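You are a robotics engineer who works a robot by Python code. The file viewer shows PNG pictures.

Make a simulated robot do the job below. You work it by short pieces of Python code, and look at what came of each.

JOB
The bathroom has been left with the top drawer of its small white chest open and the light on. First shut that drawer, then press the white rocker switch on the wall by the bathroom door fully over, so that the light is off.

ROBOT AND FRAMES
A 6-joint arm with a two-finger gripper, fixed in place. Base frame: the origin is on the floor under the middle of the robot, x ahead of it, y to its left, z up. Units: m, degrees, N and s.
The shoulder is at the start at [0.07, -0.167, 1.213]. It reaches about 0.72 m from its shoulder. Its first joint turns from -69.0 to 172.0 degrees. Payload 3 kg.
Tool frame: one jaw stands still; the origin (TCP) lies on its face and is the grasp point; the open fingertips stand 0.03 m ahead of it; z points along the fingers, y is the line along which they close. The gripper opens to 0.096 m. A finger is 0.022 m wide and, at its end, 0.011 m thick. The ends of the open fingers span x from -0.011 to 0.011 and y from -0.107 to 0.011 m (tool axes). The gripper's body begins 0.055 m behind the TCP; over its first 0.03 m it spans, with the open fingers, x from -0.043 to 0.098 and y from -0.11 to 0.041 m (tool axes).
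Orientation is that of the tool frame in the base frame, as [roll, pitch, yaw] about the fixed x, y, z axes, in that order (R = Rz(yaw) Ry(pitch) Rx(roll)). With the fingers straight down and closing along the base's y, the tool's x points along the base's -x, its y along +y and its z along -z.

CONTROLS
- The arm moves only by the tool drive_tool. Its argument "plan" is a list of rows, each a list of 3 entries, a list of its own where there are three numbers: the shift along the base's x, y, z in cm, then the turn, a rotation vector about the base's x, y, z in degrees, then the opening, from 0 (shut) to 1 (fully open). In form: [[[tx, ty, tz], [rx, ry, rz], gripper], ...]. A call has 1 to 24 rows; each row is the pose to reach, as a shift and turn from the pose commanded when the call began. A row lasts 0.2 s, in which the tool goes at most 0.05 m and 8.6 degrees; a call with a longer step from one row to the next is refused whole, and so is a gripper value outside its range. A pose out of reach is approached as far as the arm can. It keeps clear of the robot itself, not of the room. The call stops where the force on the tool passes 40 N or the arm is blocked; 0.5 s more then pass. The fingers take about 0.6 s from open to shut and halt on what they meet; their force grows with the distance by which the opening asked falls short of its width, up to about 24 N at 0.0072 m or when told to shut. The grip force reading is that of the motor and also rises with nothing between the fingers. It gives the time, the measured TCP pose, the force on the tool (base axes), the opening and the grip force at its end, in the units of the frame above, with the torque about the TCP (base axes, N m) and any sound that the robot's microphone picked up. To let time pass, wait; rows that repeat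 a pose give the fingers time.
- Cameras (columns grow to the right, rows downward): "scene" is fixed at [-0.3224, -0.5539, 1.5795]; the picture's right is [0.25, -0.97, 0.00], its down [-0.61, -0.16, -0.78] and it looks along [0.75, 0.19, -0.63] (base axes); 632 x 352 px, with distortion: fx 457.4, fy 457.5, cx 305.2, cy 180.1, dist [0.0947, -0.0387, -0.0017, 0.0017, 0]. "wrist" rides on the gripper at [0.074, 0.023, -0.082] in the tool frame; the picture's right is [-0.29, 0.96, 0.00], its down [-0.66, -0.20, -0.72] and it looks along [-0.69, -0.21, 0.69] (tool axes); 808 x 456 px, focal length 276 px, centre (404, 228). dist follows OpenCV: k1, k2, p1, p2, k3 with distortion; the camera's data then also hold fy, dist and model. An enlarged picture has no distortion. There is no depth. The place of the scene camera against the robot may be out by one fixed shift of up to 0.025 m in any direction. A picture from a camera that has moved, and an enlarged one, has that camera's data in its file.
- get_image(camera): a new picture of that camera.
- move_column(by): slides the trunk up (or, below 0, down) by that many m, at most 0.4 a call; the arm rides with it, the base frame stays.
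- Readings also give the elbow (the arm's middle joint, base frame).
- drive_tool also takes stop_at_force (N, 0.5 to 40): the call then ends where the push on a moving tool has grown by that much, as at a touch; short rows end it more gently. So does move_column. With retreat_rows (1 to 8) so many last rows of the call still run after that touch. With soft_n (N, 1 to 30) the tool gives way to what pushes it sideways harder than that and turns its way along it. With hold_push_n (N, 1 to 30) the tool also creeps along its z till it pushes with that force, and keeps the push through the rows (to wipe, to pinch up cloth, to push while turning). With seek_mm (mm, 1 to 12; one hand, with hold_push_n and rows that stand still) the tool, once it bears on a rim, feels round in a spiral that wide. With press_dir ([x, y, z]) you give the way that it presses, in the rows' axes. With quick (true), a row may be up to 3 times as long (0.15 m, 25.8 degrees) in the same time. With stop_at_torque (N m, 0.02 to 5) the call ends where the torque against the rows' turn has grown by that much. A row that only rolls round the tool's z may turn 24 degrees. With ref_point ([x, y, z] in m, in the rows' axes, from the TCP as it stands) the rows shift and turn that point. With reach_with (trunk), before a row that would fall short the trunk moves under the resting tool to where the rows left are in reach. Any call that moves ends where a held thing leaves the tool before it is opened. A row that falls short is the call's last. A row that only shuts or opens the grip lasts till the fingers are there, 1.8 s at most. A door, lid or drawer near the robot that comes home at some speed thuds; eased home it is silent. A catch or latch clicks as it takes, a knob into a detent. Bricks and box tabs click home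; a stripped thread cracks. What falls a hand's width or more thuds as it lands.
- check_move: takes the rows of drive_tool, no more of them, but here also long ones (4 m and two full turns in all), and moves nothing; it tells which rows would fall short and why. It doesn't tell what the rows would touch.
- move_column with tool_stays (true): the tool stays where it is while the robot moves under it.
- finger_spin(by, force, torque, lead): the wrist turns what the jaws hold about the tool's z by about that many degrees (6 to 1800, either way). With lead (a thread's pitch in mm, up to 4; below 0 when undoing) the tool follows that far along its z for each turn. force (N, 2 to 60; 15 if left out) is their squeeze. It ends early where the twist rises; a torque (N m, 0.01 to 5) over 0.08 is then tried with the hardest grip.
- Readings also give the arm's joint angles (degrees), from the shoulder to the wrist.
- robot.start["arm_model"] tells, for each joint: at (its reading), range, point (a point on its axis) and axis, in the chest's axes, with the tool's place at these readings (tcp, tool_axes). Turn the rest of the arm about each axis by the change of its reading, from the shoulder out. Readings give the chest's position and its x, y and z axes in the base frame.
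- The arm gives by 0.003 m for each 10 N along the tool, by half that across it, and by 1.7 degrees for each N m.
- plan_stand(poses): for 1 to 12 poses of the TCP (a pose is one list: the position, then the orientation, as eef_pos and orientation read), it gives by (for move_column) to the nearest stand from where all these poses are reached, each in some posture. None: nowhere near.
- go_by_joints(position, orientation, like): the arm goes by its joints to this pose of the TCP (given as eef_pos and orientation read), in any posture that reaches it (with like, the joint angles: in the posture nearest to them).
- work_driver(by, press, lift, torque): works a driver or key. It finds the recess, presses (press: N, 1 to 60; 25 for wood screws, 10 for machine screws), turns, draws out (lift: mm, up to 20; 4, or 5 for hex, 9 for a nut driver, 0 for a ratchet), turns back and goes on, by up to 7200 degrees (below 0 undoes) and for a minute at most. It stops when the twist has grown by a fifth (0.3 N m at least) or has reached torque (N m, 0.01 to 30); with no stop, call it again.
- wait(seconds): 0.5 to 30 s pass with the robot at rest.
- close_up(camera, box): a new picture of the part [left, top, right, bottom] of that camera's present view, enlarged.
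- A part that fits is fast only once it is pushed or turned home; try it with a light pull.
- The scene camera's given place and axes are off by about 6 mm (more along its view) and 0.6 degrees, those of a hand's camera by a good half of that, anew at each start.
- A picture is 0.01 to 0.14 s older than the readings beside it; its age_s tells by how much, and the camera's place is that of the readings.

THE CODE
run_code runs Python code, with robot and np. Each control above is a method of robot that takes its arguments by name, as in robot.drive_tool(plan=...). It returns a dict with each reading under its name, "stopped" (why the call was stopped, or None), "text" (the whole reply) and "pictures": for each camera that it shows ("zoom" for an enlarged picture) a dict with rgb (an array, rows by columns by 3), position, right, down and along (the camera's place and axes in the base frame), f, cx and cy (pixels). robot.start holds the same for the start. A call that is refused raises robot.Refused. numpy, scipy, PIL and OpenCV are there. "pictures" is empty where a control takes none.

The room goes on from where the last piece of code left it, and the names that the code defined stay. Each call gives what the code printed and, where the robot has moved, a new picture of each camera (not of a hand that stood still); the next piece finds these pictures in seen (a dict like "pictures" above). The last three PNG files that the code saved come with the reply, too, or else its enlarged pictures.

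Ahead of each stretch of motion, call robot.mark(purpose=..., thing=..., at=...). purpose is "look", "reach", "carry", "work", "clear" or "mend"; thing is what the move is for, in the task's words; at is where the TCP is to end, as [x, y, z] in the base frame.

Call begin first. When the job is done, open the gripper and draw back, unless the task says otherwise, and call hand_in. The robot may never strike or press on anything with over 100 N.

Request:
begin()

```text
The code runs in /workdir/runs/start0.
clock: 0.0
eef_pos: [0.4048, -0.324, 1.2759]
orientation: [179.9, 0.1, 179.9]
wrist_force: [0.7, 0.0, 1.0]
ft_torque: [0.02, 0.01, 0.0]
finger_gap: 0.0963
grip_force: 0.0
joint angles: [-11.9, 146.3, 0.0, 69.8, -33.1, 95.0, 168.9]
elbow: [0.1394, -0.3115, 1.4191]
trunk travel left (down, up): [-0.791, 0.149]
chest position: [-0.0003, -0.0022, 1.2126]
chest axes: [[1.0, 0.0, -0.0005], [0.0, 1.0, 0.0023], [0.0005, -0.0023, 1.0]]
at 0 s; pictures: scene, wrist
```

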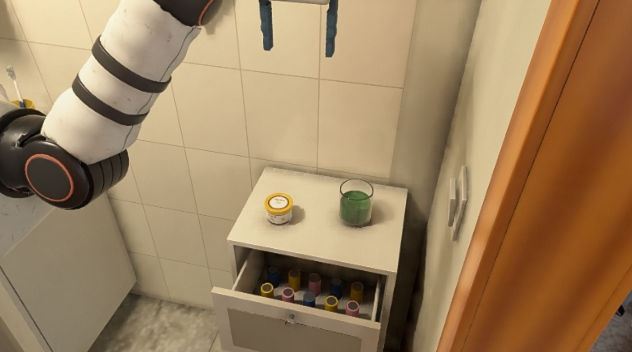

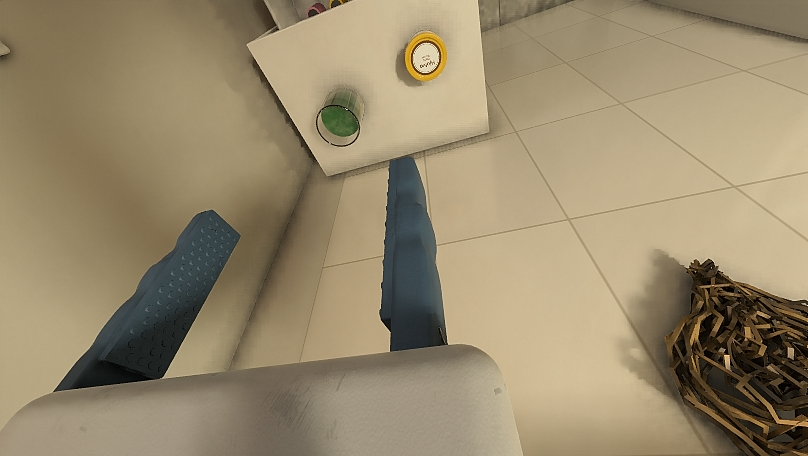

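```python
import json
from PIL import Image
s=robot.start
for k,v in s.items():
    if k not in('pictures',): print(k,v)
for c,p in s['pictures'].items():
    print(c,{k:v for k,v in p.items() if k!='rgb'})
z1=robot.close_up(camera='scene',box=[190,150,450,352])
z2=robot.close_up(camera='scene',box=[400,140,520,260])
Image.fromarray(z1['pictures']['zoom']['rgb']).save('z1.png')
Image.fromarray(z2['pictures']['zoom']['rgb']).save('z2.png')
for z in (z1,z2):
    p=z['pictures']['zoom'];print(p['rgb'].shape,{k:v for k,v in p.items() if k!='rgb'})
Image.fromarray(s['pictures']['scene']['rgb']).resize((1264,704),Image.LANCZOS).save('s.png')
```

```text
stopped None
text clock: 0.0
eef_pos: [0.4048, -0.324, 1.2759]
orientation: [179.9, 0.1, 179.9]
wrist_force: [0.7, 0.0, 1.0]
ft_torque: [0.02, 0.01, 0.0]
finger_gap: 0.0963
grip_force: 0.0
joint angles: [-11.9, 146.3, 0.0, 69.8, -33.1, 95.0, 168.9]
elbow: [0.1394, -0.3115, 1.4191]
trunk travel left (down, up): [-0.791, 0.149]
chest position: [-0.0003, -0.0022, 1.2126]
chest axes: [[1.0, 0.0, -0.0005], [0.0, 1.0, 0.0023], [0.0005, -0.0023, 1.0]]
clock 0.0
eef_pos [0.4048, -0.324, 1.2759]
orientation [179.9, 0.1, 179.9]
wrist_force [0.7, 0.0, 1.0]
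ft_torque [0.02, 0.01, 0.0]
finger_gap 0.0963
grip_force 0.0
joint angles [-11.9, 146.3, 0.0, 69.8, -33.1, 95.0, 168.9]
elbow [0.1394, -0.3115, 1.4191]
trunk travel left (down, up) [-0.791, 0.149]
chest position [-0.0003, -0.0022, 1.2126]
chest axes [[1.0, 0.0, -0.0005], [0.0, 1.0, 0.0023], [0.0005, -0.0023, 1.0]]
arm_model {'at': [-11.92, 146.3, 0.0, 69.82, -33.09, 94.98, 168.91], 'range': [[-66.0, 170.0], [-23.0, 147.0], [0.0, 0.0], [2.0, 144.0], [-164.0, 164.0], [-115.0, 115.0], [-172.0, 172.0]], 'point': [[0.0694, -0.0998, 0.0002], [0.0694, -0.1641, 0.0004], [0.0829, -0.2076, 0.0646], [0.1414, -0.3093, 0.2088], [0.2183, -0.3396, 0.2392], [0.4031, -0.3177, 0.2546], [0.4031, -0.3179, 0.1996]], 'axis': [[0.0, -1.0, 0.0023], [-0.9785, 0.0005, 0.206], [0.0, 0.0, 0.0], [0.1143, 0.8332, 0.541], [0.9776, -0.1913, 0.088], [0.1923, 0.9813, -0.0033], [0.0005, -0.0035, -1.0]], 'slides': [False, False, False, False, False, False, False], 'tcp': [0.4032, -0.3184, 0.0646], 'tool_axes': [[-1.0, -0.0001, -0.0005], [-0.0001, 1.0, -0.0035], [0.0005, -0.0035, -1.0]]}
scene {'position': array([-0.3224, -0.5539,  1.5795]), 'right': array([ 0.2476, -0.9689,  0.    ]), 'down': array([-0.6092, -0.1557, -0.7776]), 'along': array([ 0.7534,  0.1925, -0.6288]), 'f': 457.4, 'cx': 305.2, 'cy': 180.1, 'fy': 457.5, 'dist': array([ 0.0947, -0.0387, -0.0017,  0.0017,  0.    ]), 'model': 'radial', 'age_s': 0.066}
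wrist {'position': array([ 0.3294, -0.3027,  1.3559]), 'right': array([0.2934, 0.956 , 0.0025]), 'down': array([ 0.6604, -0.2046,  0.7225]), 'along': array([ 0.6912, -0.2103, -0.6914]), 'f': 275.9, 'cx': 404.0, 'cy': 228.0, 'age_s': 0.047}
(351, 632, 3) {'position': array([-0.3224, -0.5539,  1.5795]), 'right': array([ 0.2476, -0.9689,  0.    ]), 'down': array([-0.6092, -0.1557, -0.7776]), 'along': array([ 0.7534,  0.1925, -0.6288]), 'f': 802.7, 'cx': 290.8, 'cy': 52.6, 'age_s': 0.066}
(351, 632, 3) {'position': array([-0.3224, -0.5539,  1.5795]), 'right': array([ 0.2476, -0.9689,  0.    ]), 'down': array([-0.6092, -0.1557, -0.7776]), 'along': array([ 0.7534,  0.1925, -0.6288]), 'f': 1347.2, 'cx': -132.6, 'cy': 117.1, 'age_s': 0.066}
at 0 s; pictures: z1.png, z2.png, s.png
```

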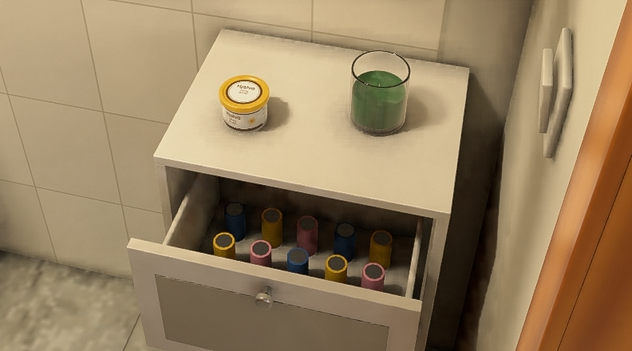

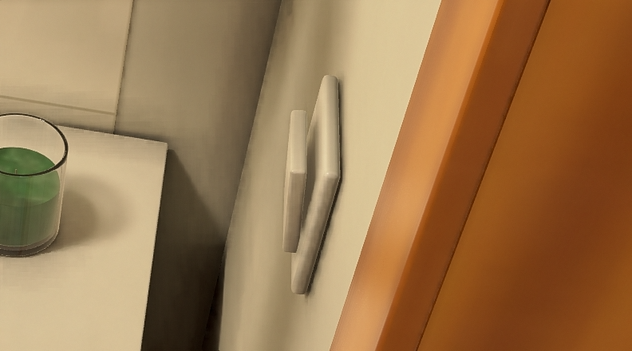

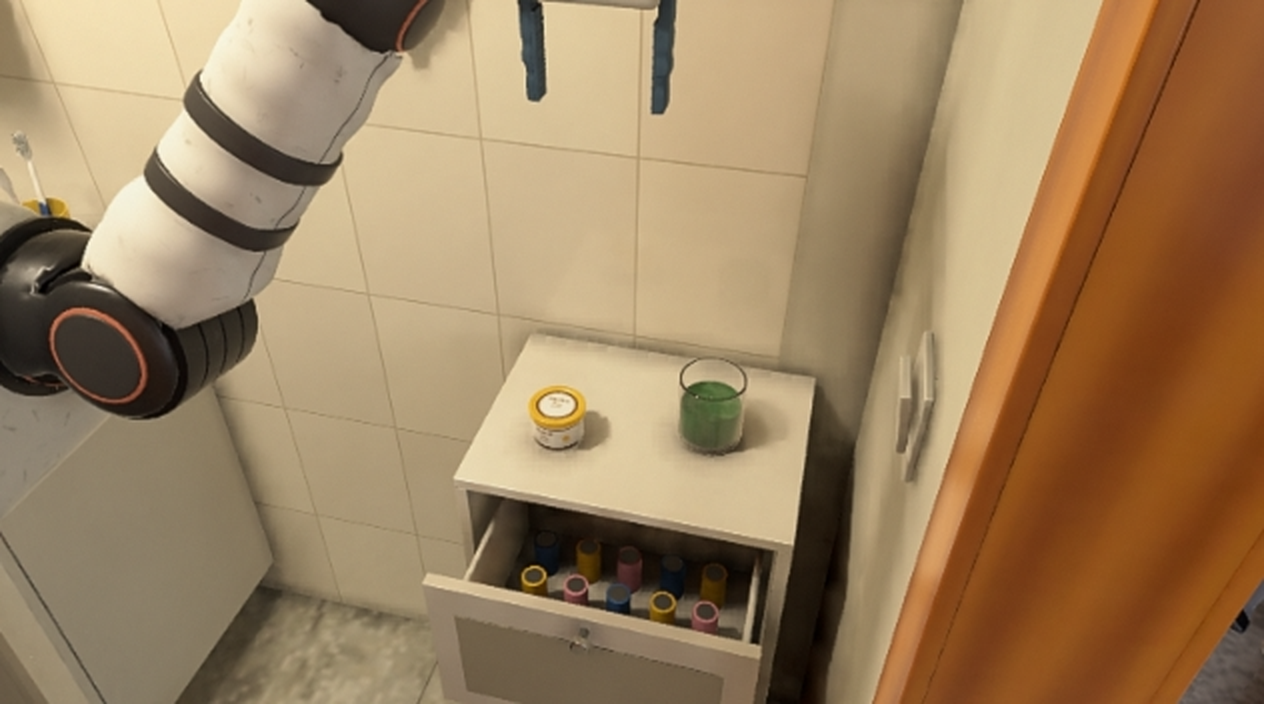

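```python
import cv2
def ray(p,u,v):
    if 'dist' in p:
        K=np.array([[p['f'],0,p['cx']],[0,p.get('fy',p['f']),p['cy']],[0,0,1]])
        x,y=cv2.undistortPoints(np.array([[[u,v]]],float),K,np.array(p['dist']))[0,0]
    else:
        x,y=(u-p['cx'])/p['f'],(v-p['cy'])/p['f']
    d=x*np.array(p['right'])+y*np.array(p['down'])+np.array(p['along'])
    return np.array(p['position']),d/np.linalg.norm(d)
def tri(*rs):
    A=np.zeros((3,3));b=np.zeros(3)
    for o,d in rs:
        M=np.eye(3)-np.outer(d,d);A+=M;b+=M@o
    X=np.linalg.solve(A,b)
    return X,[round(float(np.linalg.norm(np.cross(X-o,d))),4) for o,d in rs]
def onplane(r,ax,val):
    o,d=r;return o+d*(val-o[ax])/d[ax]
def proj(p,X):
    q=np.array(X)-p['position'];x,y,z=q@p['right'],q@p['down'],q@p['along']
    if 'dist' in p:
        K=np.array([[p['f'],0,p['cx']],[0,p.get('fy',p['f']),p['cy']],[0,0,1]])
        return cv2.projectPoints(np.array([[x,y,z]],float),np.zeros(3),np.zeros(3),K,np.array(p['dist']))[0][0,0]
    return np.array([p['cx']+p['f']*x/z,p['cy']+p['f']*y/z])
np.set_printoptions(precision=4,suppress=True)
S0=s['pictures']['scene'];W0=s['pictures']['wrist']
Z1=z1['pictures']['zoom'];Z2=z2['pictures']['zoom']
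for n,a,b in [('BL',(222,29),(489,132)),('BR',(469,68),(327,176)),('FR',(450,213),(247,44)),('lid',(244,91),(425,56))]:
    print(n,tri(ray(Z1,*a),ray(W0,*b)))
a=robot.close_up(camera='wrist',box=[200,0,520,190])['pictures']['zoom'];WZ1=a
Image.fromarray(a['rgb']).save('a.png')
a=robot.close_up(camera='wrist',box=[0,0,140,90])['pictures']['zoom'];WZ2=a
Image.fromarray(a['rgb']).save('b.png')
a=robot.close_up(camera='scene',box=[200,255,400,352])['pictures']['zoom'];Z3=a
Image.fromarray(a['rgb']).resize((1264,702),Image.LANCZOS).save('c.png')
```

```text
BL (array([ 0.652 , -0.2011,  0.7968]), [0.0105, 0.0105])
BR (array([ 0.6477, -0.5893,  0.8024]), [0.0068, 0.0068])
FR (array([ 0.3657, -0.5906,  0.7942]), [0.0075, 0.0075])
lid (array([ 0.4583, -0.2984,  0.852 ]), [0.0097, 0.0097])
at 0 s; pictures: a.png, b.png, c.png
```

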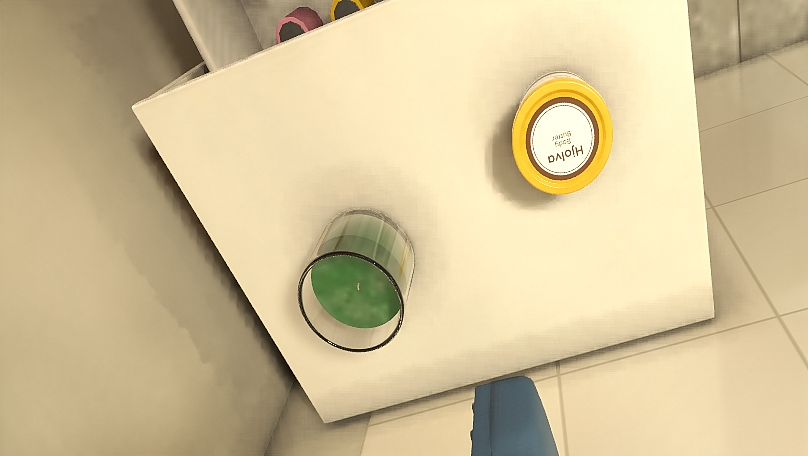

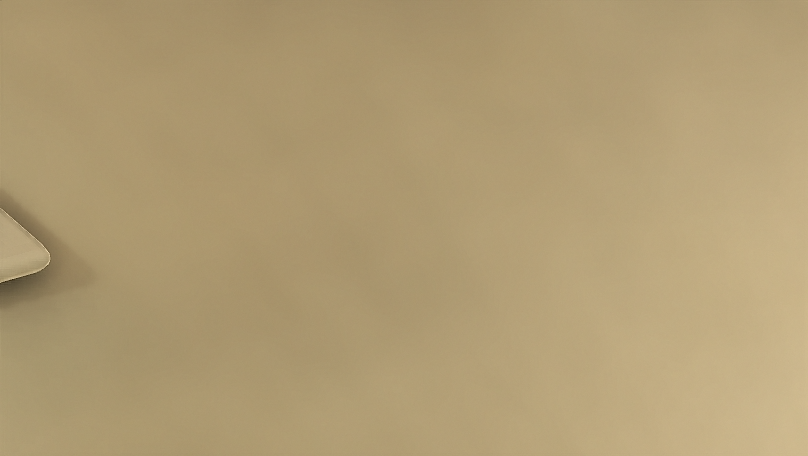

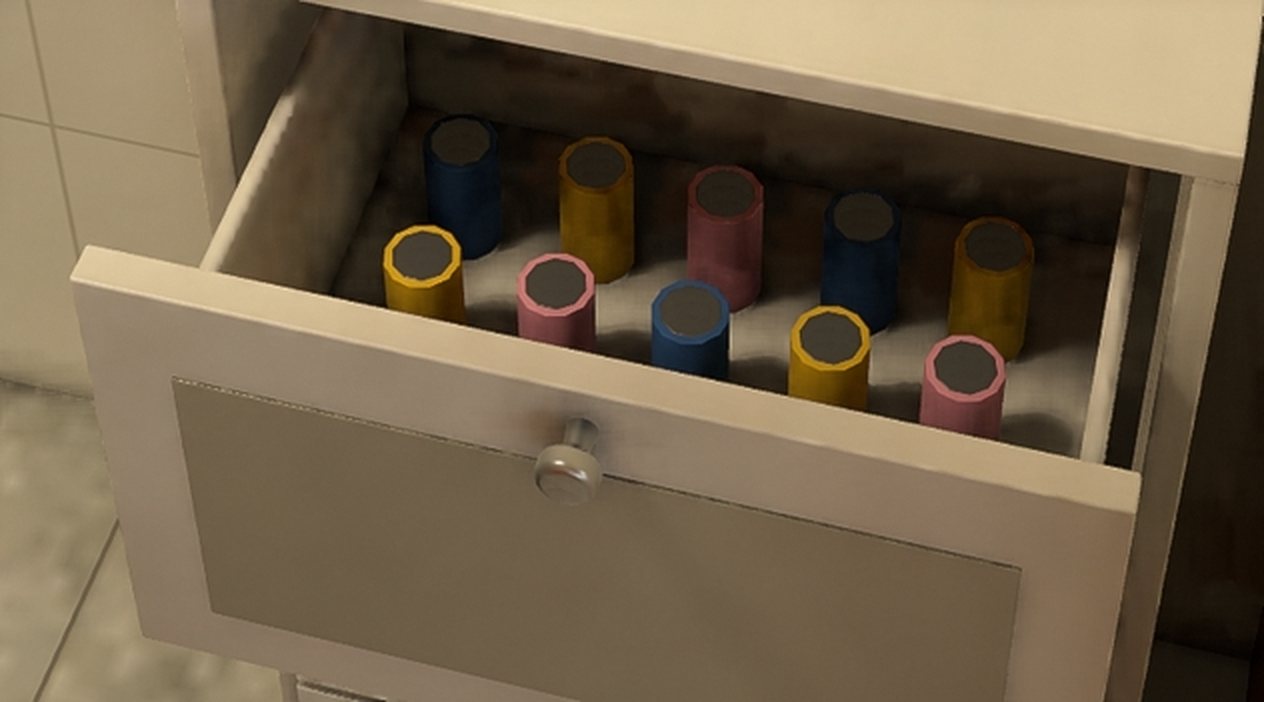

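```python
from scipy.spatial.transform import Rotation as Rot
def Rof(r): return Rot.from_euler('xyz',r['orientation'],degrees=True).as_matrix()
R0=Rof(s);P0=np.array(s['eef_pos'])
a=robot.close_up(camera='scene',box=[240,0,360,68])['pictures']['zoom'];Z4=a
Image.fromarray(a['rgb']).resize((1264,702),Image.LANCZOS).save('a.png')
for y in (0,0.011,-0.0963,-0.1073):
  for x in (-0.011,0.011):
    print(x,y,proj(Z4,P0+R0@[x,y,0.03])*2)
a=robot.close_up(camera='scene',box=[215,160,420,280])['pictures']['zoom'];Z5=a
Image.fromarray(a['rgb']).resize((1264,702),Image.LANCZOS).save('b.png')
```

```text
-0.011 0 [447.4548 526.552 ]
0.011 0 [408.9255 580.4154]
-0.011 0.011 [384.4342 519.6958]
0.011 0.011 [344.6975 573.2732]
-0.011 -0.0963 [1013.5821  588.1422]
0.011 -0.0963 [986.2132 644.6098]
-0.011 -0.1073 [1079.9425  595.3617]
0.011 -0.1073 [1053.9186  652.1387]
at 0 s; pictures: a.png, b.png
```

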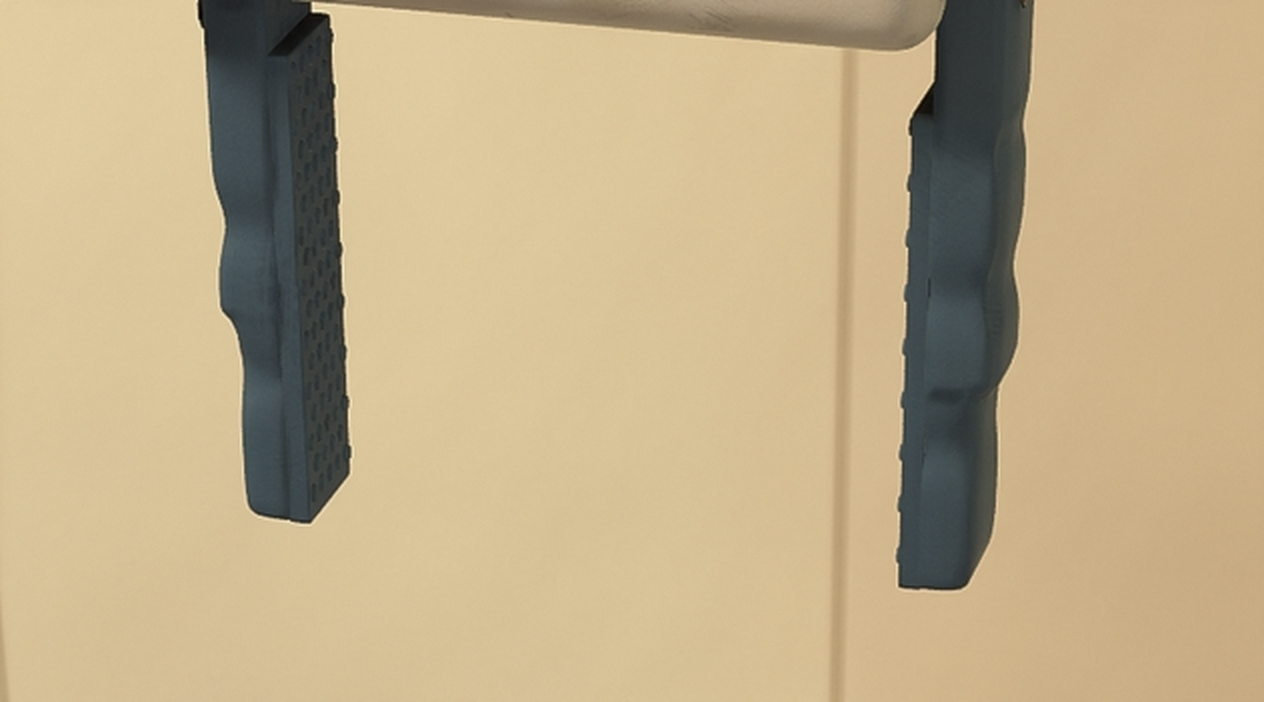

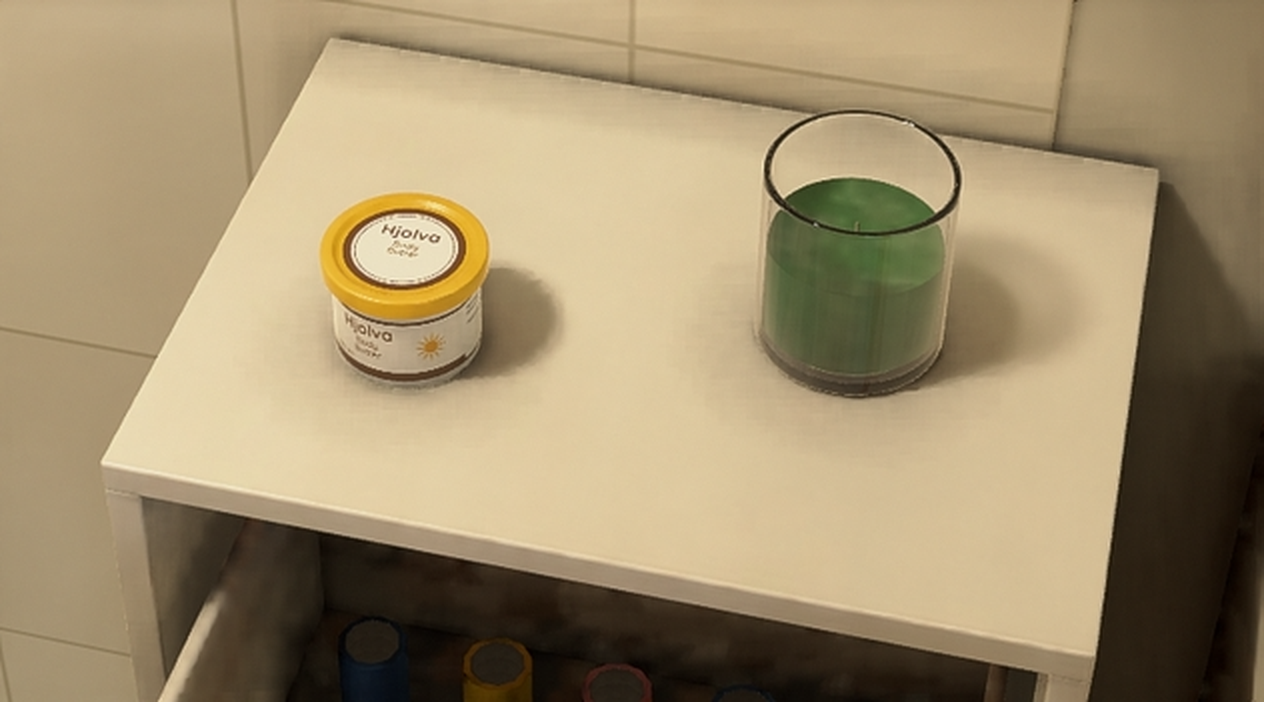

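```python
from scipy.optimize import least_squares
def adj(p,dt,dr):
    q=dict(p);Rm=Rot.from_rotvec(dr).as_matrix()
    q['position']=np.array(p['position'])+dt
    for k in('right','down','along'): q[k]=Rm@np.array(p[k])
    return q
tips=[([-0.011,0,0.03],(349,474)),([0.011,0,0.03],(311,522)),([0.011,-0.0963,0.03],(899,586))]
pairs=[((331,38),(714,317)),((1159,169),(325,423)),((1094,655),(132,106)),((405,248),(562,137)),((862,172),(351,301)),((856,222),(358,290))]
def res(x):
    r=[]
    for t,uv in tips:
        r+=list((proj(adj(Z4,x[:3],x[3:6]),P0+R0@t)*2-uv)/6)
    zs=[]
    for a,b in pairs:
        r1=ray(adj(Z5,x[:3],x[3:6]),a[0]/2,a[1]/2);r2=ray(adj(WZ1,x[6:9],x[9:12]),*b)
        n=np.cross(r1[1],r2[1]);n/=np.linalg.norm(n)
        r.append((r1[0]-r2[0])@n/0.001); zs.append(tri(r1,r2)[0])
    r+=[(zs[0][2]-zs[1][2])/0.001,(zs[2][2]-zs[1][2])/0.001]
    r+=list(x[:3]/0.015)+list(x[3:6]/0.007)+list(x[6:9]/0.003)+list(x[9:12]/0.004)
    return r
f=least_squares(res,np.zeros(12),x_scale=0.01);X=f.x;print(X,f.fun)
sc=lambda p:adj(p,X[:3],X[3:6])
for a,b in pairs: print(tri(ray(sc(Z5),a[0]/2,a[1]/2),ray(adj(WZ1,X[6:9],X[9:12]),*b)))
ztop=tri(ray(sc(Z5),1094/2,655/2),ray(adj(WZ1,X[6:9],X[9:12]),132,106))[0][2]
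print('FL',onplane(ray(sc(Z5),103/2,462/2),2,ztop))
for dz in(0.02,0.025):
  print(dz,[onplane(ray(sc(Z3),u/2,v/2),2,ztop-dz) for u,v in[(73,278),(88,245),(1137,513),(1140,475)]])
# switch
print('sw',tri(ray(sc(Z2),330,76),ray(adj(WZ2,X[6:9],X[9:12]),48,260)))
```

```text
[ 0.0071 -0.0109 -0.0161 -0.0023 -0.0061 -0.0021 -0.0014  0.0012 -0.0025
  0.0019  0.0019 -0.0005] [ 0.4896 -0.4668  0.0024  0.3276 -0.5818  0.4377  0.0392 -0.199   0.1509
 -0.2713 -1.0553  1.5755 -0.1042  0.2386  0.4703 -0.726  -1.0704 -0.3263
 -0.8769 -0.2995 -0.457   0.4144 -0.8261  0.4799  0.4849 -0.1342]
(array([ 0.6592, -0.2067,  0.7863]), [0.0, 0.0])
(array([ 0.6588, -0.6004,  0.7864]), [0.0001, 0.0001])
(array([ 0.3672, -0.5988,  0.7866]), [0.0001, 0.0001])
(array([ 0.4649, -0.3043,  0.8392]), [0.0001, 0.0001])
(array([ 0.5133, -0.481 ,  0.8769]), [0.0005, 0.0005])
(array([ 0.5171, -0.4812,  0.8483]), [0.0008, 0.0008])
FL [ 0.3682 -0.2062  0.7866]
0.02 [array([ 0.2337, -0.2234,  0.7666]), array([ 0.2478, -0.2228,  0.7666]), array([ 0.2323, -0.5813,  0.7666]), array([ 0.2462, -0.5805,  0.7666])]
0.025 [array([ 0.2371, -0.2213,  0.7616]), array([ 0.2513, -0.2207,  0.7616]), array([ 0.2357, -0.5814,  0.7616]), array([ 0.2497, -0.5806,  0.7616])]
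sw (array([ 0.3032, -0.6497,  1.1059]), [0.0274, 0.0274])
at 0 s; pictures: none, as the robot has not moved
```

```python
for n,uv in dict(knobbase=(581,433),panelTL=(173,378),panelTR=(1021,568),panelBL=(213,610),frontBL=(143,634)).items():
    print(n,onplane(ray(sc(Z3),uv[0]/2,uv[1]/2),0,0.233))
print('knob end',onplane(ray(sc(Z3),566/2,482/2),1,-0.4025))
for y in(-0.64,-0.66,-0.68,-0.70,-0.72):
    print(y,[onplane(ray(sc(Z2),*uv),1,y) for uv in[(326,76),(326,175),(293,291)]],onplane(ray(adj(WZ2,X[6:9],X[9:12]),52,258),1,y))
a=robot.close_up(camera='scene',box=[425,160,490,245])['pictures']['zoom'];Z6=a
Image.fromarray(a['rgb']).resize((1896,1053),Image.LANCZOS).save('a.png')
print(a['f'])
```

```text
knobbase [ 0.233  -0.4005  0.7432]
panelTL [ 0.233  -0.2548  0.7231]
panelTR [ 0.233  -0.5482  0.7224]
panelBL [ 0.233  -0.2553  0.5806]
frontBL [ 0.233  -0.2239  0.5516]
knob end [ 0.2081 -0.4025  0.7522]
-0.64 [array([ 0.161 , -0.64  ,  1.2313]), array([ 0.1011, -0.64  ,  1.2279]), array([ 0.1005, -0.64  ,  1.1657])] [ 0.2918 -0.64    1.0806]
-0.66 [array([ 0.2876, -0.66  ,  1.143 ]), array([ 0.2119, -0.66  ,  1.1386]), array([ 0.2111, -0.66  ,  1.0599])] [ 0.2896 -0.66    1.0645]
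-0.68 [array([ 0.4143, -0.68  ,  1.0546]), array([ 0.3226, -0.68  ,  1.0494]), array([ 0.3217, -0.68  ,  0.9541])] [ 0.2875 -0.68    1.0484]
-0.7 [array([ 0.5409, -0.7   ,  0.9663]), array([ 0.4334, -0.7   ,  0.9602]), array([ 0.4323, -0.7   ,  0.8483])] [ 0.2854 -0.7     1.0322]
-0.72 [array([ 0.6676, -0.72  ,  0.878 ]), array([ 0.5441, -0.72  ,  0.8709]), array([ 0.5429, -0.72  ,  0.7425])] [ 0.2832 -0.72    1.0161]
1906.0
at 0 s; pictures: a.png
```

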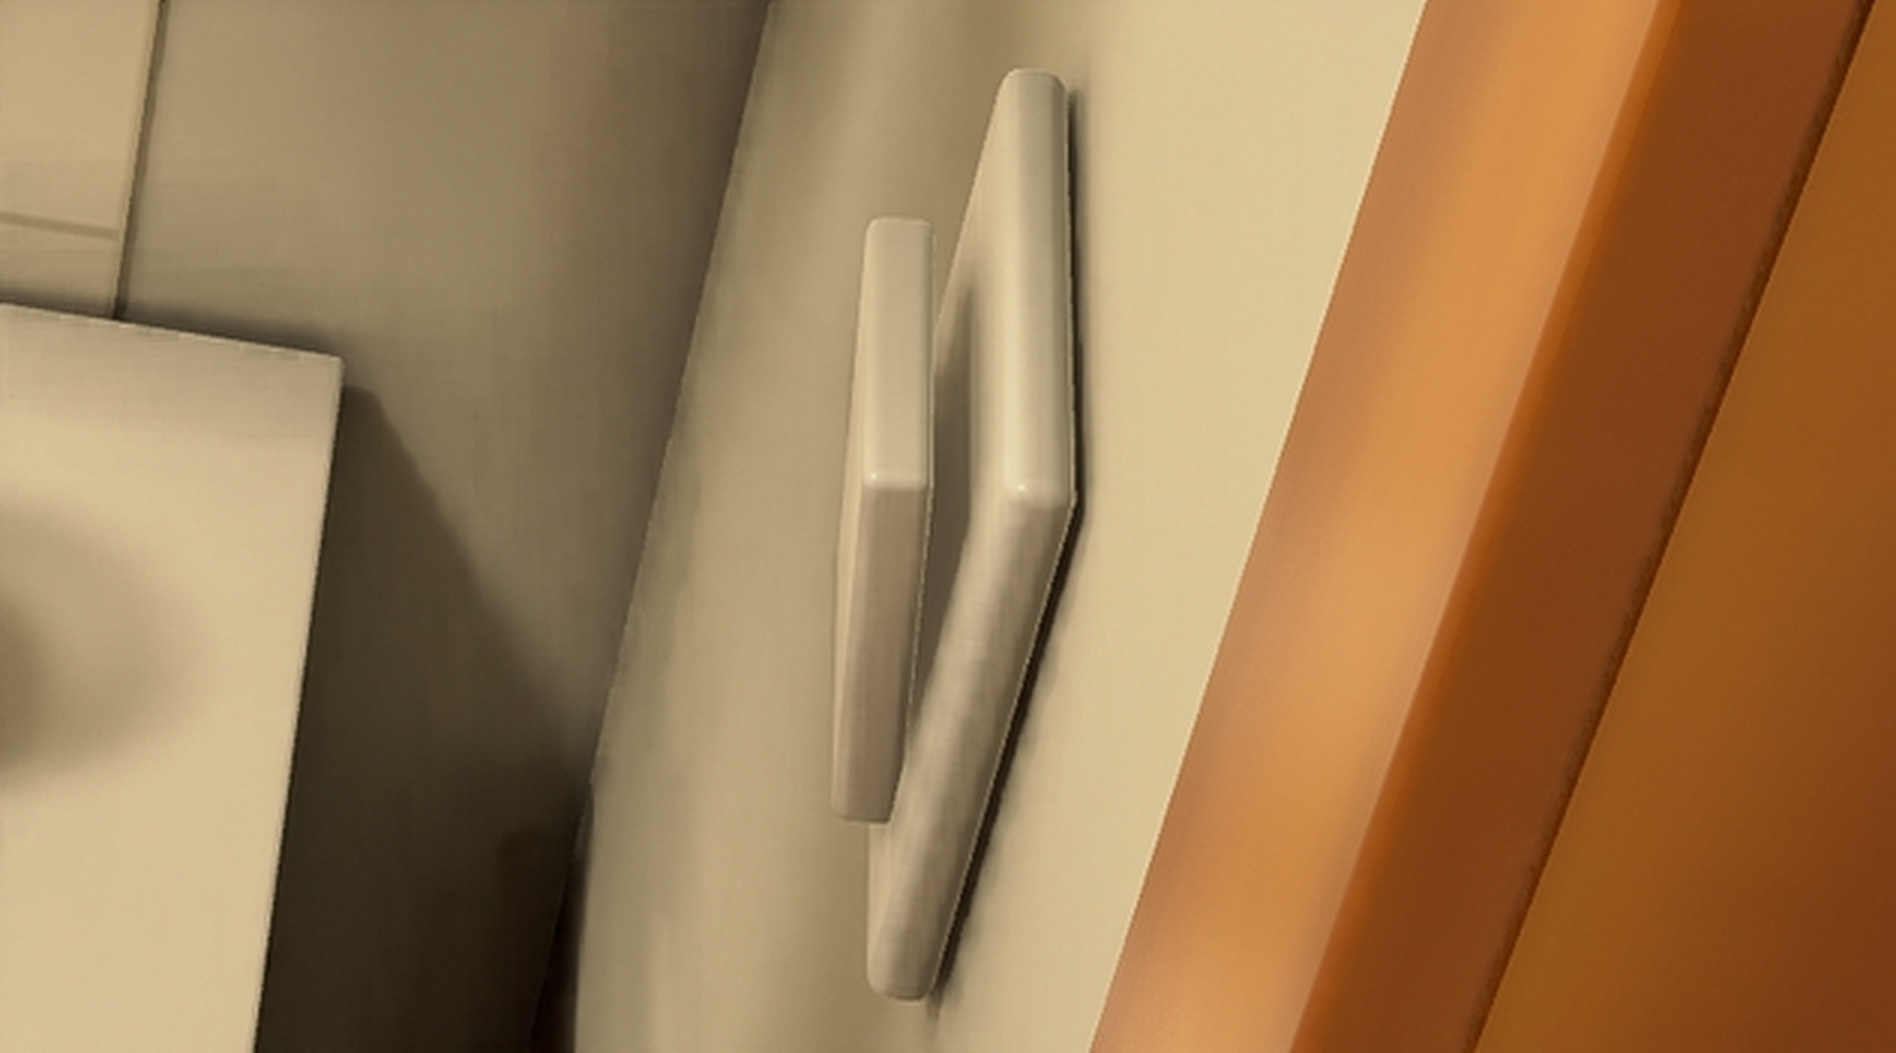

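```python
AM=s['arm_model'];CH=np.array(s['chest position']);CA=np.array(s['chest axes']).T
def fk(q,ch=None):
    ch=CH if ch is None else ch
    Rm=np.eye(3);t=np.zeros(3);pts=[]
    for i in range(7):
        p=np.array(AM['point'][i]);ax=np.array(AM['axis'][i]);pts.append(ch+CA@(Rm@p+t))
        if np.linalg.norm(ax)<.5: continue
        Ri=Rot.from_rotvec(ax/np.linalg.norm(ax)*np.radians(q[i]-AM['at'][i])).as_matrix()
        t=t+Rm@(p-Ri@p);Rm=Rm@Ri
    return ch+CA@(Rm@AM['tcp']+t),CA@Rm@np.array(AM['tool_axes']).T,np.array(pts)
idx=[0,1,3,4,5,6]
def ik(P,Rm,q0,ch=None,bound=True):
    def full(x):
        q=np.zeros(7);q[idx]=x;return q
    def r(x):
        p,R_,_=fk(full(x),ch);return np.r_[(p-P)*100,Rot.from_matrix(R_@Rm.T).as_rotvec()*20]
    rg=np.array(AM['range'])[idx]
    x0=np.array(q0)[idx]
    f=least_squares(r,np.clip(x0,rg[:,0]+.01,rg[:,1]-.01),bounds=(rg[:,0],rg[:,1])) if bound else least_squares(r,x0)
    return full(f.x),np.linalg.norm(f.fun)
Rd=np.diag([-1.,1,-1])
def RV(v): return Rot.from_rotvec(v,degrees=True).as_matrix()
def row(P,Rm,g,Pc,Rc): return [list(map(float,(np.array(P)-Pc)*100)),list(map(float,Rot.from_matrix(Rm@Rc.T).as_rotvec(degrees=True))),float(g)]
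np.set_printoptions(precision=3,suppress=True,linewidth=160)
def bez(ps,t):
    ps=[np.array(p,float) for p in ps]
    while len(ps)>1: ps=[a*(1-t)+b*t for a,b in zip(ps,ps[1:])]
    return ps[0]
for tilt in(25,40):
    Rp=RV([0,-tilt,0])@Rd
    q=np.array(s['joint angles'])
    Pe=np.array([0.17,-0.402,0.755])-Rp@[0,0,.03]
    for t in np.linspace(0,1,9):
        P=bez([P0,[0.3,-0.36,1.15],[0.16,-0.402,0.95],Pe],t);Rm=RV([0,-tilt*t,0])@Rd
        q,e=ik(P,Rm,q);print(tilt,P,q.round(0),round(e,2),fk(q)[2][3])
    for dx in(0.06,0.12,0.19):
        q,e=ik(Pe+[dx,0,0],Rp,q);print(' push',q.round(0),round(e,2),fk(q)[2][3])
    print(robot.check_move(plan=[row(Pe,Rp,0,P0,R0),row(Pe+[.19,0,0],Rp,0,P0,R0)])['text'])
```

```text
25 [ 0.405 -0.324  1.276] [-13. 146.   0.  69. -33.  95. 168.] 0.0 [ 0.143 -0.313  1.419]
25 [ 0.364 -0.338  1.225] [ -2. 132.   0.  84. -47.  91. 172.] 1.56 [ 0.102 -0.361  1.388]
25 [ 0.322 -0.351  1.169] [  9. 112.   0.  90. -65.  98. 172.] 4.45 [ 0.081 -0.409  1.315]
25 [ 0.281 -0.364  1.109] [ 18.  92.   0.  91. -85. 111. 172.] 7.86 [ 0.093 -0.429  1.229]
25 [ 0.243 -0.377  1.045] [  4.  90.   0.  90. -87. 104. 172.] 11.79 [ 0.097 -0.429  1.215]
25 [ 0.209 -0.387  0.979] [-16.  90.   0.  89. -87.  87. 172.] 14.37 [ 0.095 -0.429  1.204]
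25 [ 0.182 -0.395  0.912] [-40.  89.   0.  88. -85.  57. 172.] 14.55 [ 0.088 -0.429  1.193]
25 [ 0.164 -0.4    0.846] [-66.  79.   0.  90. -93.   4. 172.] 10.58 [ 0.036 -0.424  1.168]
25 [ 0.157 -0.402  0.782] [ -66.   70.    0.   88. -102.   -1.  172.] 5.14 [-0.002 -0.413  1.151]
 push [-66.  68.   0.  94. -40.  -3. 108.] 2.48 [-0.009 -0.41   1.148]
 push [-66.  88.   0.  91. -67.  -1. 155.] 0.1 [ 0.07  -0.429  1.183]
 push [-66. 103.   0.  89. -69.  -1. 172.] 2.72 [ 0.136 -0.422  1.212]
would fall short: row 1, 2 (row 1: joint 6 at its end (1 is at the shoulder); short by 0.524 m and 24.0 degrees; another posture of the arm reaches the last pose; with reach_with the robot looks for a place from which the rows are in reach)
40 [ 0.405 -0.324  1.276] [-13. 146.   0.  69. -33.  95. 168.] 0.0 [ 0.143 -0.313  1.419]
40 [ 0.364 -0.338  1.225] [ -1. 131.   0.  84. -47.  90. 172.] 1.78 [ 0.098 -0.364  1.385]
40 [ 0.322 -0.351  1.169] [ 13. 109.   0.  91. -68.  98. 172.] 4.96 [ 0.077 -0.415  1.301]
40 [ 0.281 -0.364  1.108] [ 20.  91.   0.  91. -85. 110. 172.] 8.98 [ 0.093 -0.429  1.227]
40 [ 0.242 -0.377  1.044] [  5.  90.   0.  90. -87. 101. 172.] 13.54 [ 0.097 -0.429  1.215]
40 [ 0.208 -0.387  0.978] [-17.  90.   0.  89. -86.  80. 172.] 16.65 [ 0.095 -0.429  1.203]
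40 [ 0.18  -0.395  0.911] [-66.  40.   0. 142. -20. -68.  51.] 12.13 [-0.104 -0.335  1.105]
40 [ 0.16  -0.4    0.844] [-66.  50.   0. 107. -37. -25.  86.] 10.02 [-0.075 -0.366  1.118]
40 [ 0.151 -0.402  0.778] [ -66.   58.    0.   86. -114.  -20.  172.] 4.71 [-0.046 -0.389  1.131]
 push [ -66.   69.    0.   89. -103.  -17.  172.] 2.16 [-0.007 -0.411  1.149]
 push [-61.  75.   0.  89. -97. -11. 172.] 0.81 [ 0.022 -0.42   1.155]
 push [-36.  56.   0.  80. -82.  12. 138.] 0.0 [ 0.007 -0.385  1.079]
would fall short: row 1, 2 (row 1: joint 6 at its end (1 is at the shoulder); short by 0.536 m and 38.0 degrees; another posture of the arm reaches the last pose; with reach_with the robot looks for a place from which the rows are in reach)
at 0 s; pictures: scene, wrist
```

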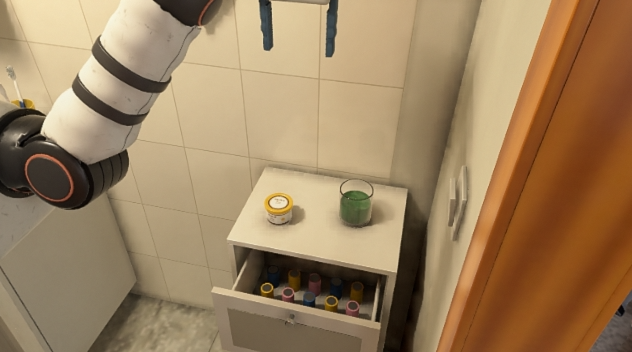

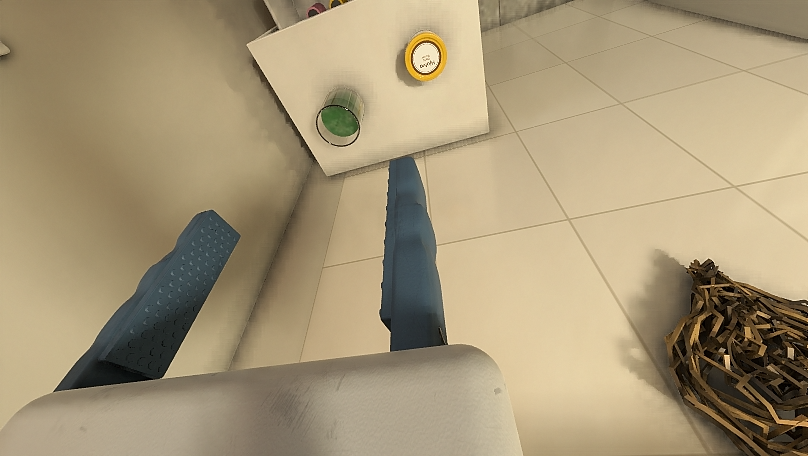

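```python
def ik5(tip,zd,q0,ch=None):
    def r(x):
        q=np.array(q0,float);q[[0,1,3,4,5]]=x
        p,R_,_=fk(q,ch);return np.r_[(p+R_[:,2]*.03-tip)*100,(R_[:,2]-zd)*20]
    f=least_squares(r,np.array(q0,float)[[0,1,3,4,5]]);q=np.array(q0,float);q[[0,1,3,4,5]]=f.x
    return q,np.linalg.norm(f.fun)
def nz(v): v=np.array(v,float);return v/np.linalg.norm(v)
q0=np.array(s['joint angles'])
for dz in(0,-0.1,-0.2,-0.3):
  ch=CH+[0,0,dz]
  for tx,ty in[(0,0),(15,0),(30,0),(15,15),(30,15),(20,-15)]:
    zd=nz([np.tan(np.radians(tx)),np.tan(np.radians(ty)),-1])
    Rp=Rot.align_vectors([zd],[[0,0,-1]])[0].as_matrix()@Rd
    rv=Rot.from_matrix(Rp@Rd.T).as_rotvec(degrees=True)
    q=q0.copy();Pe=np.array([0.18,-0.402,0.745])-zd*.03
    for t in np.linspace(0,1,12):
        P=bez([P0+[0,0,dz],Pe],t);q,e=ik(P,RV(rv*t)@Rd,q,ch,False)
    qa=q.copy()
    for dx in(0.06,0.12,0.18): q,e2=ik(Pe+[dx,0,0],Rp,q,ch,False)
    print(dz,tx,ty,qa.round(0),round(e,2),q.round(0),round(e2,2))
print('switch')
for dz in(0,-0.1,-0.2,-0.3):
  ch=CH+[0,0,dz]
  for dn in(0,20,40):
    zd=nz([0,-1,-np.tan(np.radians(dn))])
    Rp=RV([-(90-dn),0,0])@Rd
    sol=[]
    for qq in ([0,90,0,90,-90,90,180],[-30,30,0,120,0,50,0],[-40,140,0,110,0,50,180],[40,60,0,120,-160,50,180]):
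        q,e=ik(np.array([.25,-.645,1.118])-zd*.03,Rp,qq,ch,False)
        if e<.01: sol.append(tuple(((q+180)%360-180).round(0).astype(int).tolist()))
    print(dz,dn,set(sol))
```

```text
0 0 0 [-65.  90.   0.  90. -91.  27. 181.] 1.66 [   4.   47.    0.   66. -131.   78.  162.] 0.0
0 15 0 [ -74.  101.    0.  104. -172.   15.  273.] 2.71 [ -82.  138.    0.   79. -141.   -7.  279.] 0.0
0 30 0 [ -91.   99.    0.  113. -231.   43.  324.] 1.8 [ -84.  132.    0.  100. -215.   31.  345.] 0.0
0 15 15 [-75.  77.   0.  87. -11.  20.  90.] 1.99 [ -7.  53.   0.  60. -97.  61. 143.] 0.0
0 30 15 [-89.  86.   0. 101.  76.  29.   7.] 1.66 [-23.  54.   0.  66. -75.  39. 129.] 0.0
0 20 -15 [ -81.  107.    0.  119. -188.   47.  293.] 0.49 [ -84.  148.    0.   95. -168.   25.  316.] 0.0
-0.1 0 0 [-44.  92.   0.  96. -97.  62. 190.] 8.4 [   0.   63.    0.   82. -117.   87.  172.] 0.0
-0.1 15 0 [ -70.  117.    0.  129. -163.   54.  284.] 10.63 [-33.  90.   0.  90. -90.  43. 180.] 0.72
-0.1 30 0 [ -98.  108.    0.  129. -219.   78.  316.] 9.78 [-42.  92.   0.  92. -98.  21. 190.] 3.42
-0.1 15 15 [-66.  81.   0.  67. -20.  55. 101.] 9.9 [-35.  85.   0.  79. -62.  47. 151.] 0.22
-0.1 30 15 [-91.  80.   0.  86.  42.  52.  37.] 9.36 [-44.  82.   0.  81. -42.  30. 128.] 2.75
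-0.1 20 -15 [ -78.  123.    0.  137. -172.   75.  298.] 6.91 [ -37.   99.    0.  104. -122.   41.  219.] 0.13
-0.2 0 0 [-19.  91.   0. 101. -95.  95. 192.] 12.15 [   1.   80.    0.   88. -100.   91.  178.] 0.0
-0.2 15 0 [ -63.  177.    0.  167. -155.   71.  347.] 13.61 [-11.  90.   0.  91. -91.  71. 181.] 3.67
-0.2 30 0 [ -87.  161.    0.  165. -165.  110.  347.] 13.28 [-15.  91.   0.  95. -96.  58. 188.] 7.5
-0.2 15 15 [-39.  84.   0.  47. -44.  93. 117.] 14.93 [-13.  87.   0.  76. -71.  73. 160.] 3.37
-0.2 30 15 [-84.  80.   0.  57.  20.  84.  64.] 15.71 [-18.  86.   0.  74. -62.  62. 149.] 7.05
-0.2 20 -15 [ -70.  163.    0.  162. -151.   86.  334.] 9.94 [ -15.   97.    0.  108. -112.   68.  208.] 3.47
-0.3 0 0 [ 12.  90.   0. 101. -91. 124. 190.] 12.64 [  22.   79.    0.   88. -102.  111.  178.] 0.0
-0.3 15 0 [ 17.  91.   0. 120. -92. 121. 209.] 16.15 [ 11.  90.   0.  91. -91.  93. 181.] 3.68
-0.3 30 0 [ -24.  192.    0.  187. -161.   59.  360.] 13.53 [ 10.  91.   0.  94. -93.  86. 184.] 7.79
-0.3 15 15 [ 10.  89.   0.  54. -80. 123. 144.] 16.38 [  9.  88.   0.  76. -77.  94. 167.] 3.62
-0.3 30 15 [ 105.   95.    0.  -27. -169.  112.   82.] 17.47 [ 186.   92.    0.  -66. -252.   82.  154.] 4.49
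-0.3 20 -15 [ -16.  206.    0.  181. -164.   34.  359.] 10.09 [ -15.  212.    0.  154. -170.   11.  366.] 12.92
switch
0 0 set()
0 20 set()
0 40 set()
-0.1 0 set()
-0.1 20 set()
-0.1 40 set()
-0.2 0 set()
-0.2 20 set()
-0.2 40 {(30, 117, 0, 70, -122, 99, 138), (76, 79, 0, 82, -180, 120, 107)}
-0.3 0 {(-103, 126, 0, -71, 143, -75, -66)}
-0.3 20 {(25, 129, 0, 72, -124, 89, 142), (-72, 127, 0, -67, -41, 92, 86), (88, 68, 0, 89, 159, 109, 93)}
-0.3 40 {(116, 49, 0, 64, 130, 110, 81), (5, 137, 0, 37, -94, 90, 124)}
at 0 s; pictures: none, as the robot has not moved
```

```python
for dz in(0.1,0.14):
  ch=CH+[0,0,dz]
  for tx,ty in[(0,0),(15,0),(25,0),(35,0),(25,-15),(35,-15),(45,-20)]:
    zd=nz([np.tan(np.radians(tx)),np.tan(np.radians(ty)),-1])
    Rp=Rot.align_vectors([zd],[[0,0,-1]])[0].as_matrix()@Rd
    Pe=np.array([0.18,-0.402,0.745])-zd*.03
    q,e2=ik(Pe+[.18,0,0],Rp,[0,40,0,60,-130,60,160],ch,False);qb=q.copy()
    for dx in(0.12,0.06,0): q,e=ik(Pe+[dx,0,0],Rp,q,ch,False)
    print(dz,tx,ty,q.round(0),round(e,2),qb.round(0),round(e2,2),fk(q,ch)[2][3])
print('switch')
for dz in(0.1,0.14):
  ch=CH+[0,0,dz]
  for dn in(-15,0,15):
   for yw in(0,-10,-20):
    Rp=RV([0,0,yw])@RV([-(90-dn),0,0])@Rd;zd=Rp[:,2]
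    q,e=ik(np.array([.25,-.645,1.118])-zd*.03,Rp,[-20,60,0,90,-150,90,200],ch,False)
    q2,e2=ik(np.array([.25,-.60,1.118])-zd*.03,Rp,q,ch,False)
    print(dz,dn,yw,q.round(0),round(e,2),q2.round(0),round(e2,2))
```

```text
0.1 0 0 [ -33.   50.    0.   70. -117.   46.  159.] 0.0 [  17.   35.    0.   33. -141.   60.  147.] 0.0 [ 0.001 -0.367  1.155]
0.1 15 0 [-44.  48.   0.  71. -96.  23. 141.] 0.0 [   0.   38.    0.   47. -123.   45.  144.] 0.0 [-0.032 -0.362  1.166]
0.1 25 0 [-47.  40.   0.  69. -61.  13.  98.] 0.0 [  -7.   37.    0.   49. -107.   32.  132.] 0.0 [-0.059 -0.334  1.154]
0.1 35 0 [-46.  32.   0.  70. -19.  14.  51.] 0.0 [-12.  33.   0.  47. -80.  22. 104.] 0.0 [-0.074 -0.305  1.139]
0.1 25 -15 [ -47.   48.    0.   86. -168.   18.  211.] 0.0 [ -10.   36.    0.   63. -148.   32.  170.] 0.0 [-0.04  -0.362  1.173]
0.1 35 -15 [ -48.   41.    0.   72. -133.   -6.  171.] 0.0 [ -14.   35.    0.   59. -132.   15.  155.] 0.0 [-0.058 -0.34   1.159]
0.1 45 -20 [ -48.   32.    0.   88. -259.   14.  286.] 0.0 [ -16.   33.    0.   61. -158.    3.  181.] 0.62 [-0.079 -0.307  1.145]
0.14 0 0 [ 41.  30.   0. -55. -68.  24.  45.] 0.0 [  30.   31.    0.    4. -141.   44.  134.] 0.96 [ 0.239 -0.298  1.2  ]
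0.14 15 0 [-33.  39.   0.  57. -93.  25. 124.] 0.0 [  11.   32.    0.   25. -118.   37.  127.] 0.0 [-0.021 -0.33   1.166]
0.14 25 0 [-36.  32.   0.  55. -57.  18.  85.] 0.0 [  3.  30.   0.  28. -96.  28. 108.] 0.0 [-0.039 -0.305  1.155]
0.14 35 0 [-35.  26.   0.  52. -25.  22.  48.] 0.0 [  0.  26.   0.  26. -62.  24.  75.] 0.0 [-0.042 -0.283  1.143]
0.14 25 -15 [ -38.   37.    0.   66. -141.    8.  171.] 0.0 [  -2.   30.    0.   45. -142.   22.  155.] 0.0 [-0.037 -0.326  1.171]
0.14 35 -15 [-37.  22.   0.  67.  21.   4.  -4.] 1.49 [ -5.  22.   0.  38. -68.   5.  78.] 0.0 [-0.055 -0.266  1.142]
0.14 45 -20 [ -37.   20.    0.   67. -313.   15.  328.] 0.0 [  -6.   28.    0.   47. -206.   -3.  222.] 0.87 [-0.057 -0.255  1.138]
switch
0.1 -15 0 [ -76.  123.    0.   85. -151.  100.  253.] 0.0 [ -76.  128.    0.   93. -145.  107.  257.] 0.0
0.1 -15 -10 [ -20.   68.    0.   93. -213.  106.  196.] 0.0 [ -22.   66.    0.  102. -218.  115.  192.] 0.0
0.1 -15 -20 [  -7.   59.    0.   85. -224.  107.  186.] 0.0 [ -10.   56.    0.   96. -228.  116.  181.] 0.0
0.1 0 0 [ -48.  103.    0.   95. -167.   99.  229.] 1.71 [ -47.  105.    0.  105. -164.  107.  232.] 1.26
0.1 0 -10 [ -51.  111.    0.   90. -151.   96.  232.] 0.0 [ -54.  118.    0.   98. -143.  102.  239.] 0.0
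0.1 0 -20 [ -11.   73.    0.   90. -193.  110.  192.] 0.0 [ -13.   71.    0.  100. -195.  119.  191.] 0.0
0.1 15 0 [ -37.  102.    0.   92. -156.   92.  217.] 4.49 [ -37.  104.    0.  103. -154.  101.  222.] 4.09
0.1 15 -10 [ -32.  101.    0.   89. -151.   94.  213.] 2.28 [ -32.  102.    0.  100. -149.  103.  219.] 2.0
0.1 15 -20 [ -28.  100.    0.   87. -147.   97.  211.] 0.02 [ -23.   95.    0.   97. -152.  108.  211.] 0.0
0.14 -15 0 [ -26.   63.    0.   92. -220.   98.  204.] 0.0 [ -28.   61.    0.  101. -224.  105.  199.] 0.0
0.14 -15 -10 [ -14.   56.    0.   85. -226.  100.  195.] 0.0 [ -17.   53.    0.   96. -230.  107.  190.] 0.0
0.14 -15 -20 [  -2.   50.    0.   76. -232.  102.  188.] 0.0 [  -7.   47.    0.   87. -236.  110.  184.] 0.0
0.14 0 0 [ -65.  115.    0.   91. -155.   91.  245.] 0.0 [ -68.  122.    0.   98. -148.   97.  252.] 0.0
0.14 0 -10 [ -22.   73.    0.   93. -193.  102.  202.] 0.0 [ -23.   71.    0.  102. -196.  111.  199.] 0.0
0.14 0 -20 [  -7.   63.    0.   86. -204.  106.  190.] 0.0 [ -10.   61.    0.   96. -207.  115.  188.] 0.0
0.14 15 0 [ -45.  102.    0.   92. -157.   87.  224.] 2.59 [ -44.  104.    0.  103. -156.   95.  229.] 2.22
0.14 15 -10 [ -39.  101.    0.   90. -151.   89.  220.] 0.58 [ -39.  102.    0.   99. -150.   97.  225.] 0.31
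0.14 15 -20 [ -13.   78.    0.   87. -172.  102.  198.] 0.0 [ -14.   78.    0.   97. -172.  111.  201.] 0.0
at 0 s; pictures: none, as the robot has not moved
```

```python
def hull(g=0.0):
    pts=[[x,y,.03] for x in(-.011,.011) for y in(.011,-.011-g)]
    pts+=[[x,y,z] for x in(-.043,.098) for y in(-.11,.041) for z in(-.055,-.11)]
    return np.array(pts)
def simj(qa,qb,ch,g=0.,n=9):
    pa=fk(qa,ch)[0];pb=fk(qb,ch)[0]
    for t in np.linspace(0,1,n):
        q=np.array(qa)*(1-t)+np.array(qb)*t;p,Rm,pts=fk(q,ch);H=p+hull(g)@Rm.T
        print('  ',p,'z',Rm[:,2].round(2),'x',Rm[:,0].round(2),'wr',pts[5],'ymin %.3f xmax %.3f zmin %.3f dev %.3f'%(H[:,1].min(),H[:,0].max(),H[:,2].min(),np.linalg.norm(np.cross(p-pa,nz(pb-pa)))))
ch=CH+[0,0,.12]
Rp=RV([0,-15,0])@Rd
Pe=np.array([0.17,-0.402,0.84])
qC,e=ik(Pe,Rp,[-44,48,0,71,-96,23,141],ch);print(qC,e);simj(q0,qC,ch,.096)
qB,e=ik(Pe,Rp,[-44,48,0,71,84,-23,-39],ch);print(qB,e);simj(q0,qB,ch,.096)
```

```text
[-58.598  64.259   0.     83.491 -92.924  14.755 156.34 ] 4.75779928443725e-14
   [ 0.403 -0.321  1.396] z [ 0. -0. -1.] x [-1. -0. -0.] wr [ 0.403 -0.321  1.586] ymin -0.431 xmax 0.446 zmin 1.366 dev 0.000
   [ 0.421 -0.366  1.317] z [ 0.02  0.01 -1.  ] x [-1.    0.   -0.02] wr [ 0.417 -0.369  1.507] ymin -0.478 xmax 0.463 zmin 1.286 dev 0.060
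   [ 0.423 -0.403  1.232] z [ 0.04  0.02 -1.  ] x [-1.    0.   -0.04] wr [ 0.416 -0.407  1.422] ymin -0.515 xmax 0.464 zmin 1.199 dev 0.103
   [ 0.409 -0.429  1.145] z [ 0.06  0.03 -1.  ] x [-1.   -0.   -0.06] wr [ 0.398 -0.434  1.335] ymin -0.542 xmax 0.449 zmin 1.112 dev 0.128
   [ 0.38  -0.444  1.063] z [ 0.09  0.03 -1.  ] x [-1.   -0.01 -0.09] wr [ 0.364 -0.449  1.252] ymin -0.558 xmax 0.419 zmin 1.029 dev 0.134
   [ 0.339 -0.448  0.987] z [ 0.12  0.03 -0.99] x [-0.99 -0.01 -0.12] wr [ 0.316 -0.453  1.176] ymin -0.562 xmax 0.376 zmin 0.953 dev 0.122
   [ 0.287 -0.441  0.924] z [ 0.16  0.03 -0.99] x [-0.99 -0.01 -0.16] wr [ 0.257 -0.446  1.111] ymin -0.555 xmax 0.323 zmin 0.890 dev 0.094
   [ 0.23  -0.425  0.874] z [ 0.21  0.02 -0.98] x [-0.98 -0.01 -0.21] wr [ 0.191 -0.429  1.06 ] ymin -0.538 xmax 0.262 zmin 0.841 dev 0.052
   [ 0.17  -0.402  0.84 ] z [ 0.26 -0.   -0.97] x [-0.97  0.   -0.26] wr [ 0.121 -0.402  1.024] ymin -0.512 xmax 0.197 zmin 0.808 dev 0.000
[-60.607  54.496   0.    103.722  28.678 -24.942  27.248] 1.912371364735625e-12
   [ 0.403 -0.321  1.396] z [ 0. -0. -1.] x [-1. -0. -0.] wr [ 0.403 -0.321  1.586] ymin -0.431 xmax 0.446 zmin 1.366 dev 0.000
   [ 0.442 -0.317  1.327] z [ 0.12  0.28 -0.95] x [-0.95 -0.23 -0.19] wr [ 0.418 -0.369  1.508] ymin -0.473 xmax 0.506 zmin 1.271 dev 0.064
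   [ 0.47  -0.317  1.265] z [ 0.27  0.48 -0.83] x [-0.85 -0.28 -0.44] wr [ 0.418 -0.409  1.423] ymin -0.488 xmax 0.540 zmin 1.199 dev 0.114
   [ 0.486 -0.329  1.205] z [ 0.45  0.57 -0.69] x [-0.74 -0.2  -0.64] wr [ 0.4   -0.437  1.336] ymin -0.499 xmax 0.561 zmin 1.142 dev 0.151
   [ 0.483 -0.356  1.139] z [ 0.62  0.51 -0.6 ] x [-0.65 -0.1  -0.76] wr [ 0.366 -0.454  1.252] ymin -0.516 xmax 0.557 zmin 1.068 dev 0.174
   [ 0.454 -0.391  1.062] z [ 0.72  0.36 -0.6 ] x [-0.63 -0.04 -0.78] wr [ 0.318 -0.458  1.175] ymin -0.537 xmax 0.515 zmin 0.997 dev 0.179
   [ 0.39  -0.419  0.977] z [ 0.7   0.17 -0.7 ] x [-0.71 -0.02 -0.71] wr [ 0.258 -0.451  1.11 ] ymin -0.548 xmax 0.433 zmin 0.935 dev 0.157
   [ 0.292 -0.426  0.898] z [ 0.53  0.03 -0.84] x [-0.84 -0.01 -0.53] wr [ 0.191 -0.432  1.059] ymin -0.540 xmax 0.320 zmin 0.865 dev 0.098
   [ 0.17  -0.402  0.84 ] z [ 0.26 -0.   -0.97] x [-0.97  0.   -0.26] wr [ 0.121 -0.402  1.024] ymin -0.512 xmax 0.197 zmin 0.808 dev 0.000
at 0 s; pictures: none, as the robot has not moved
```

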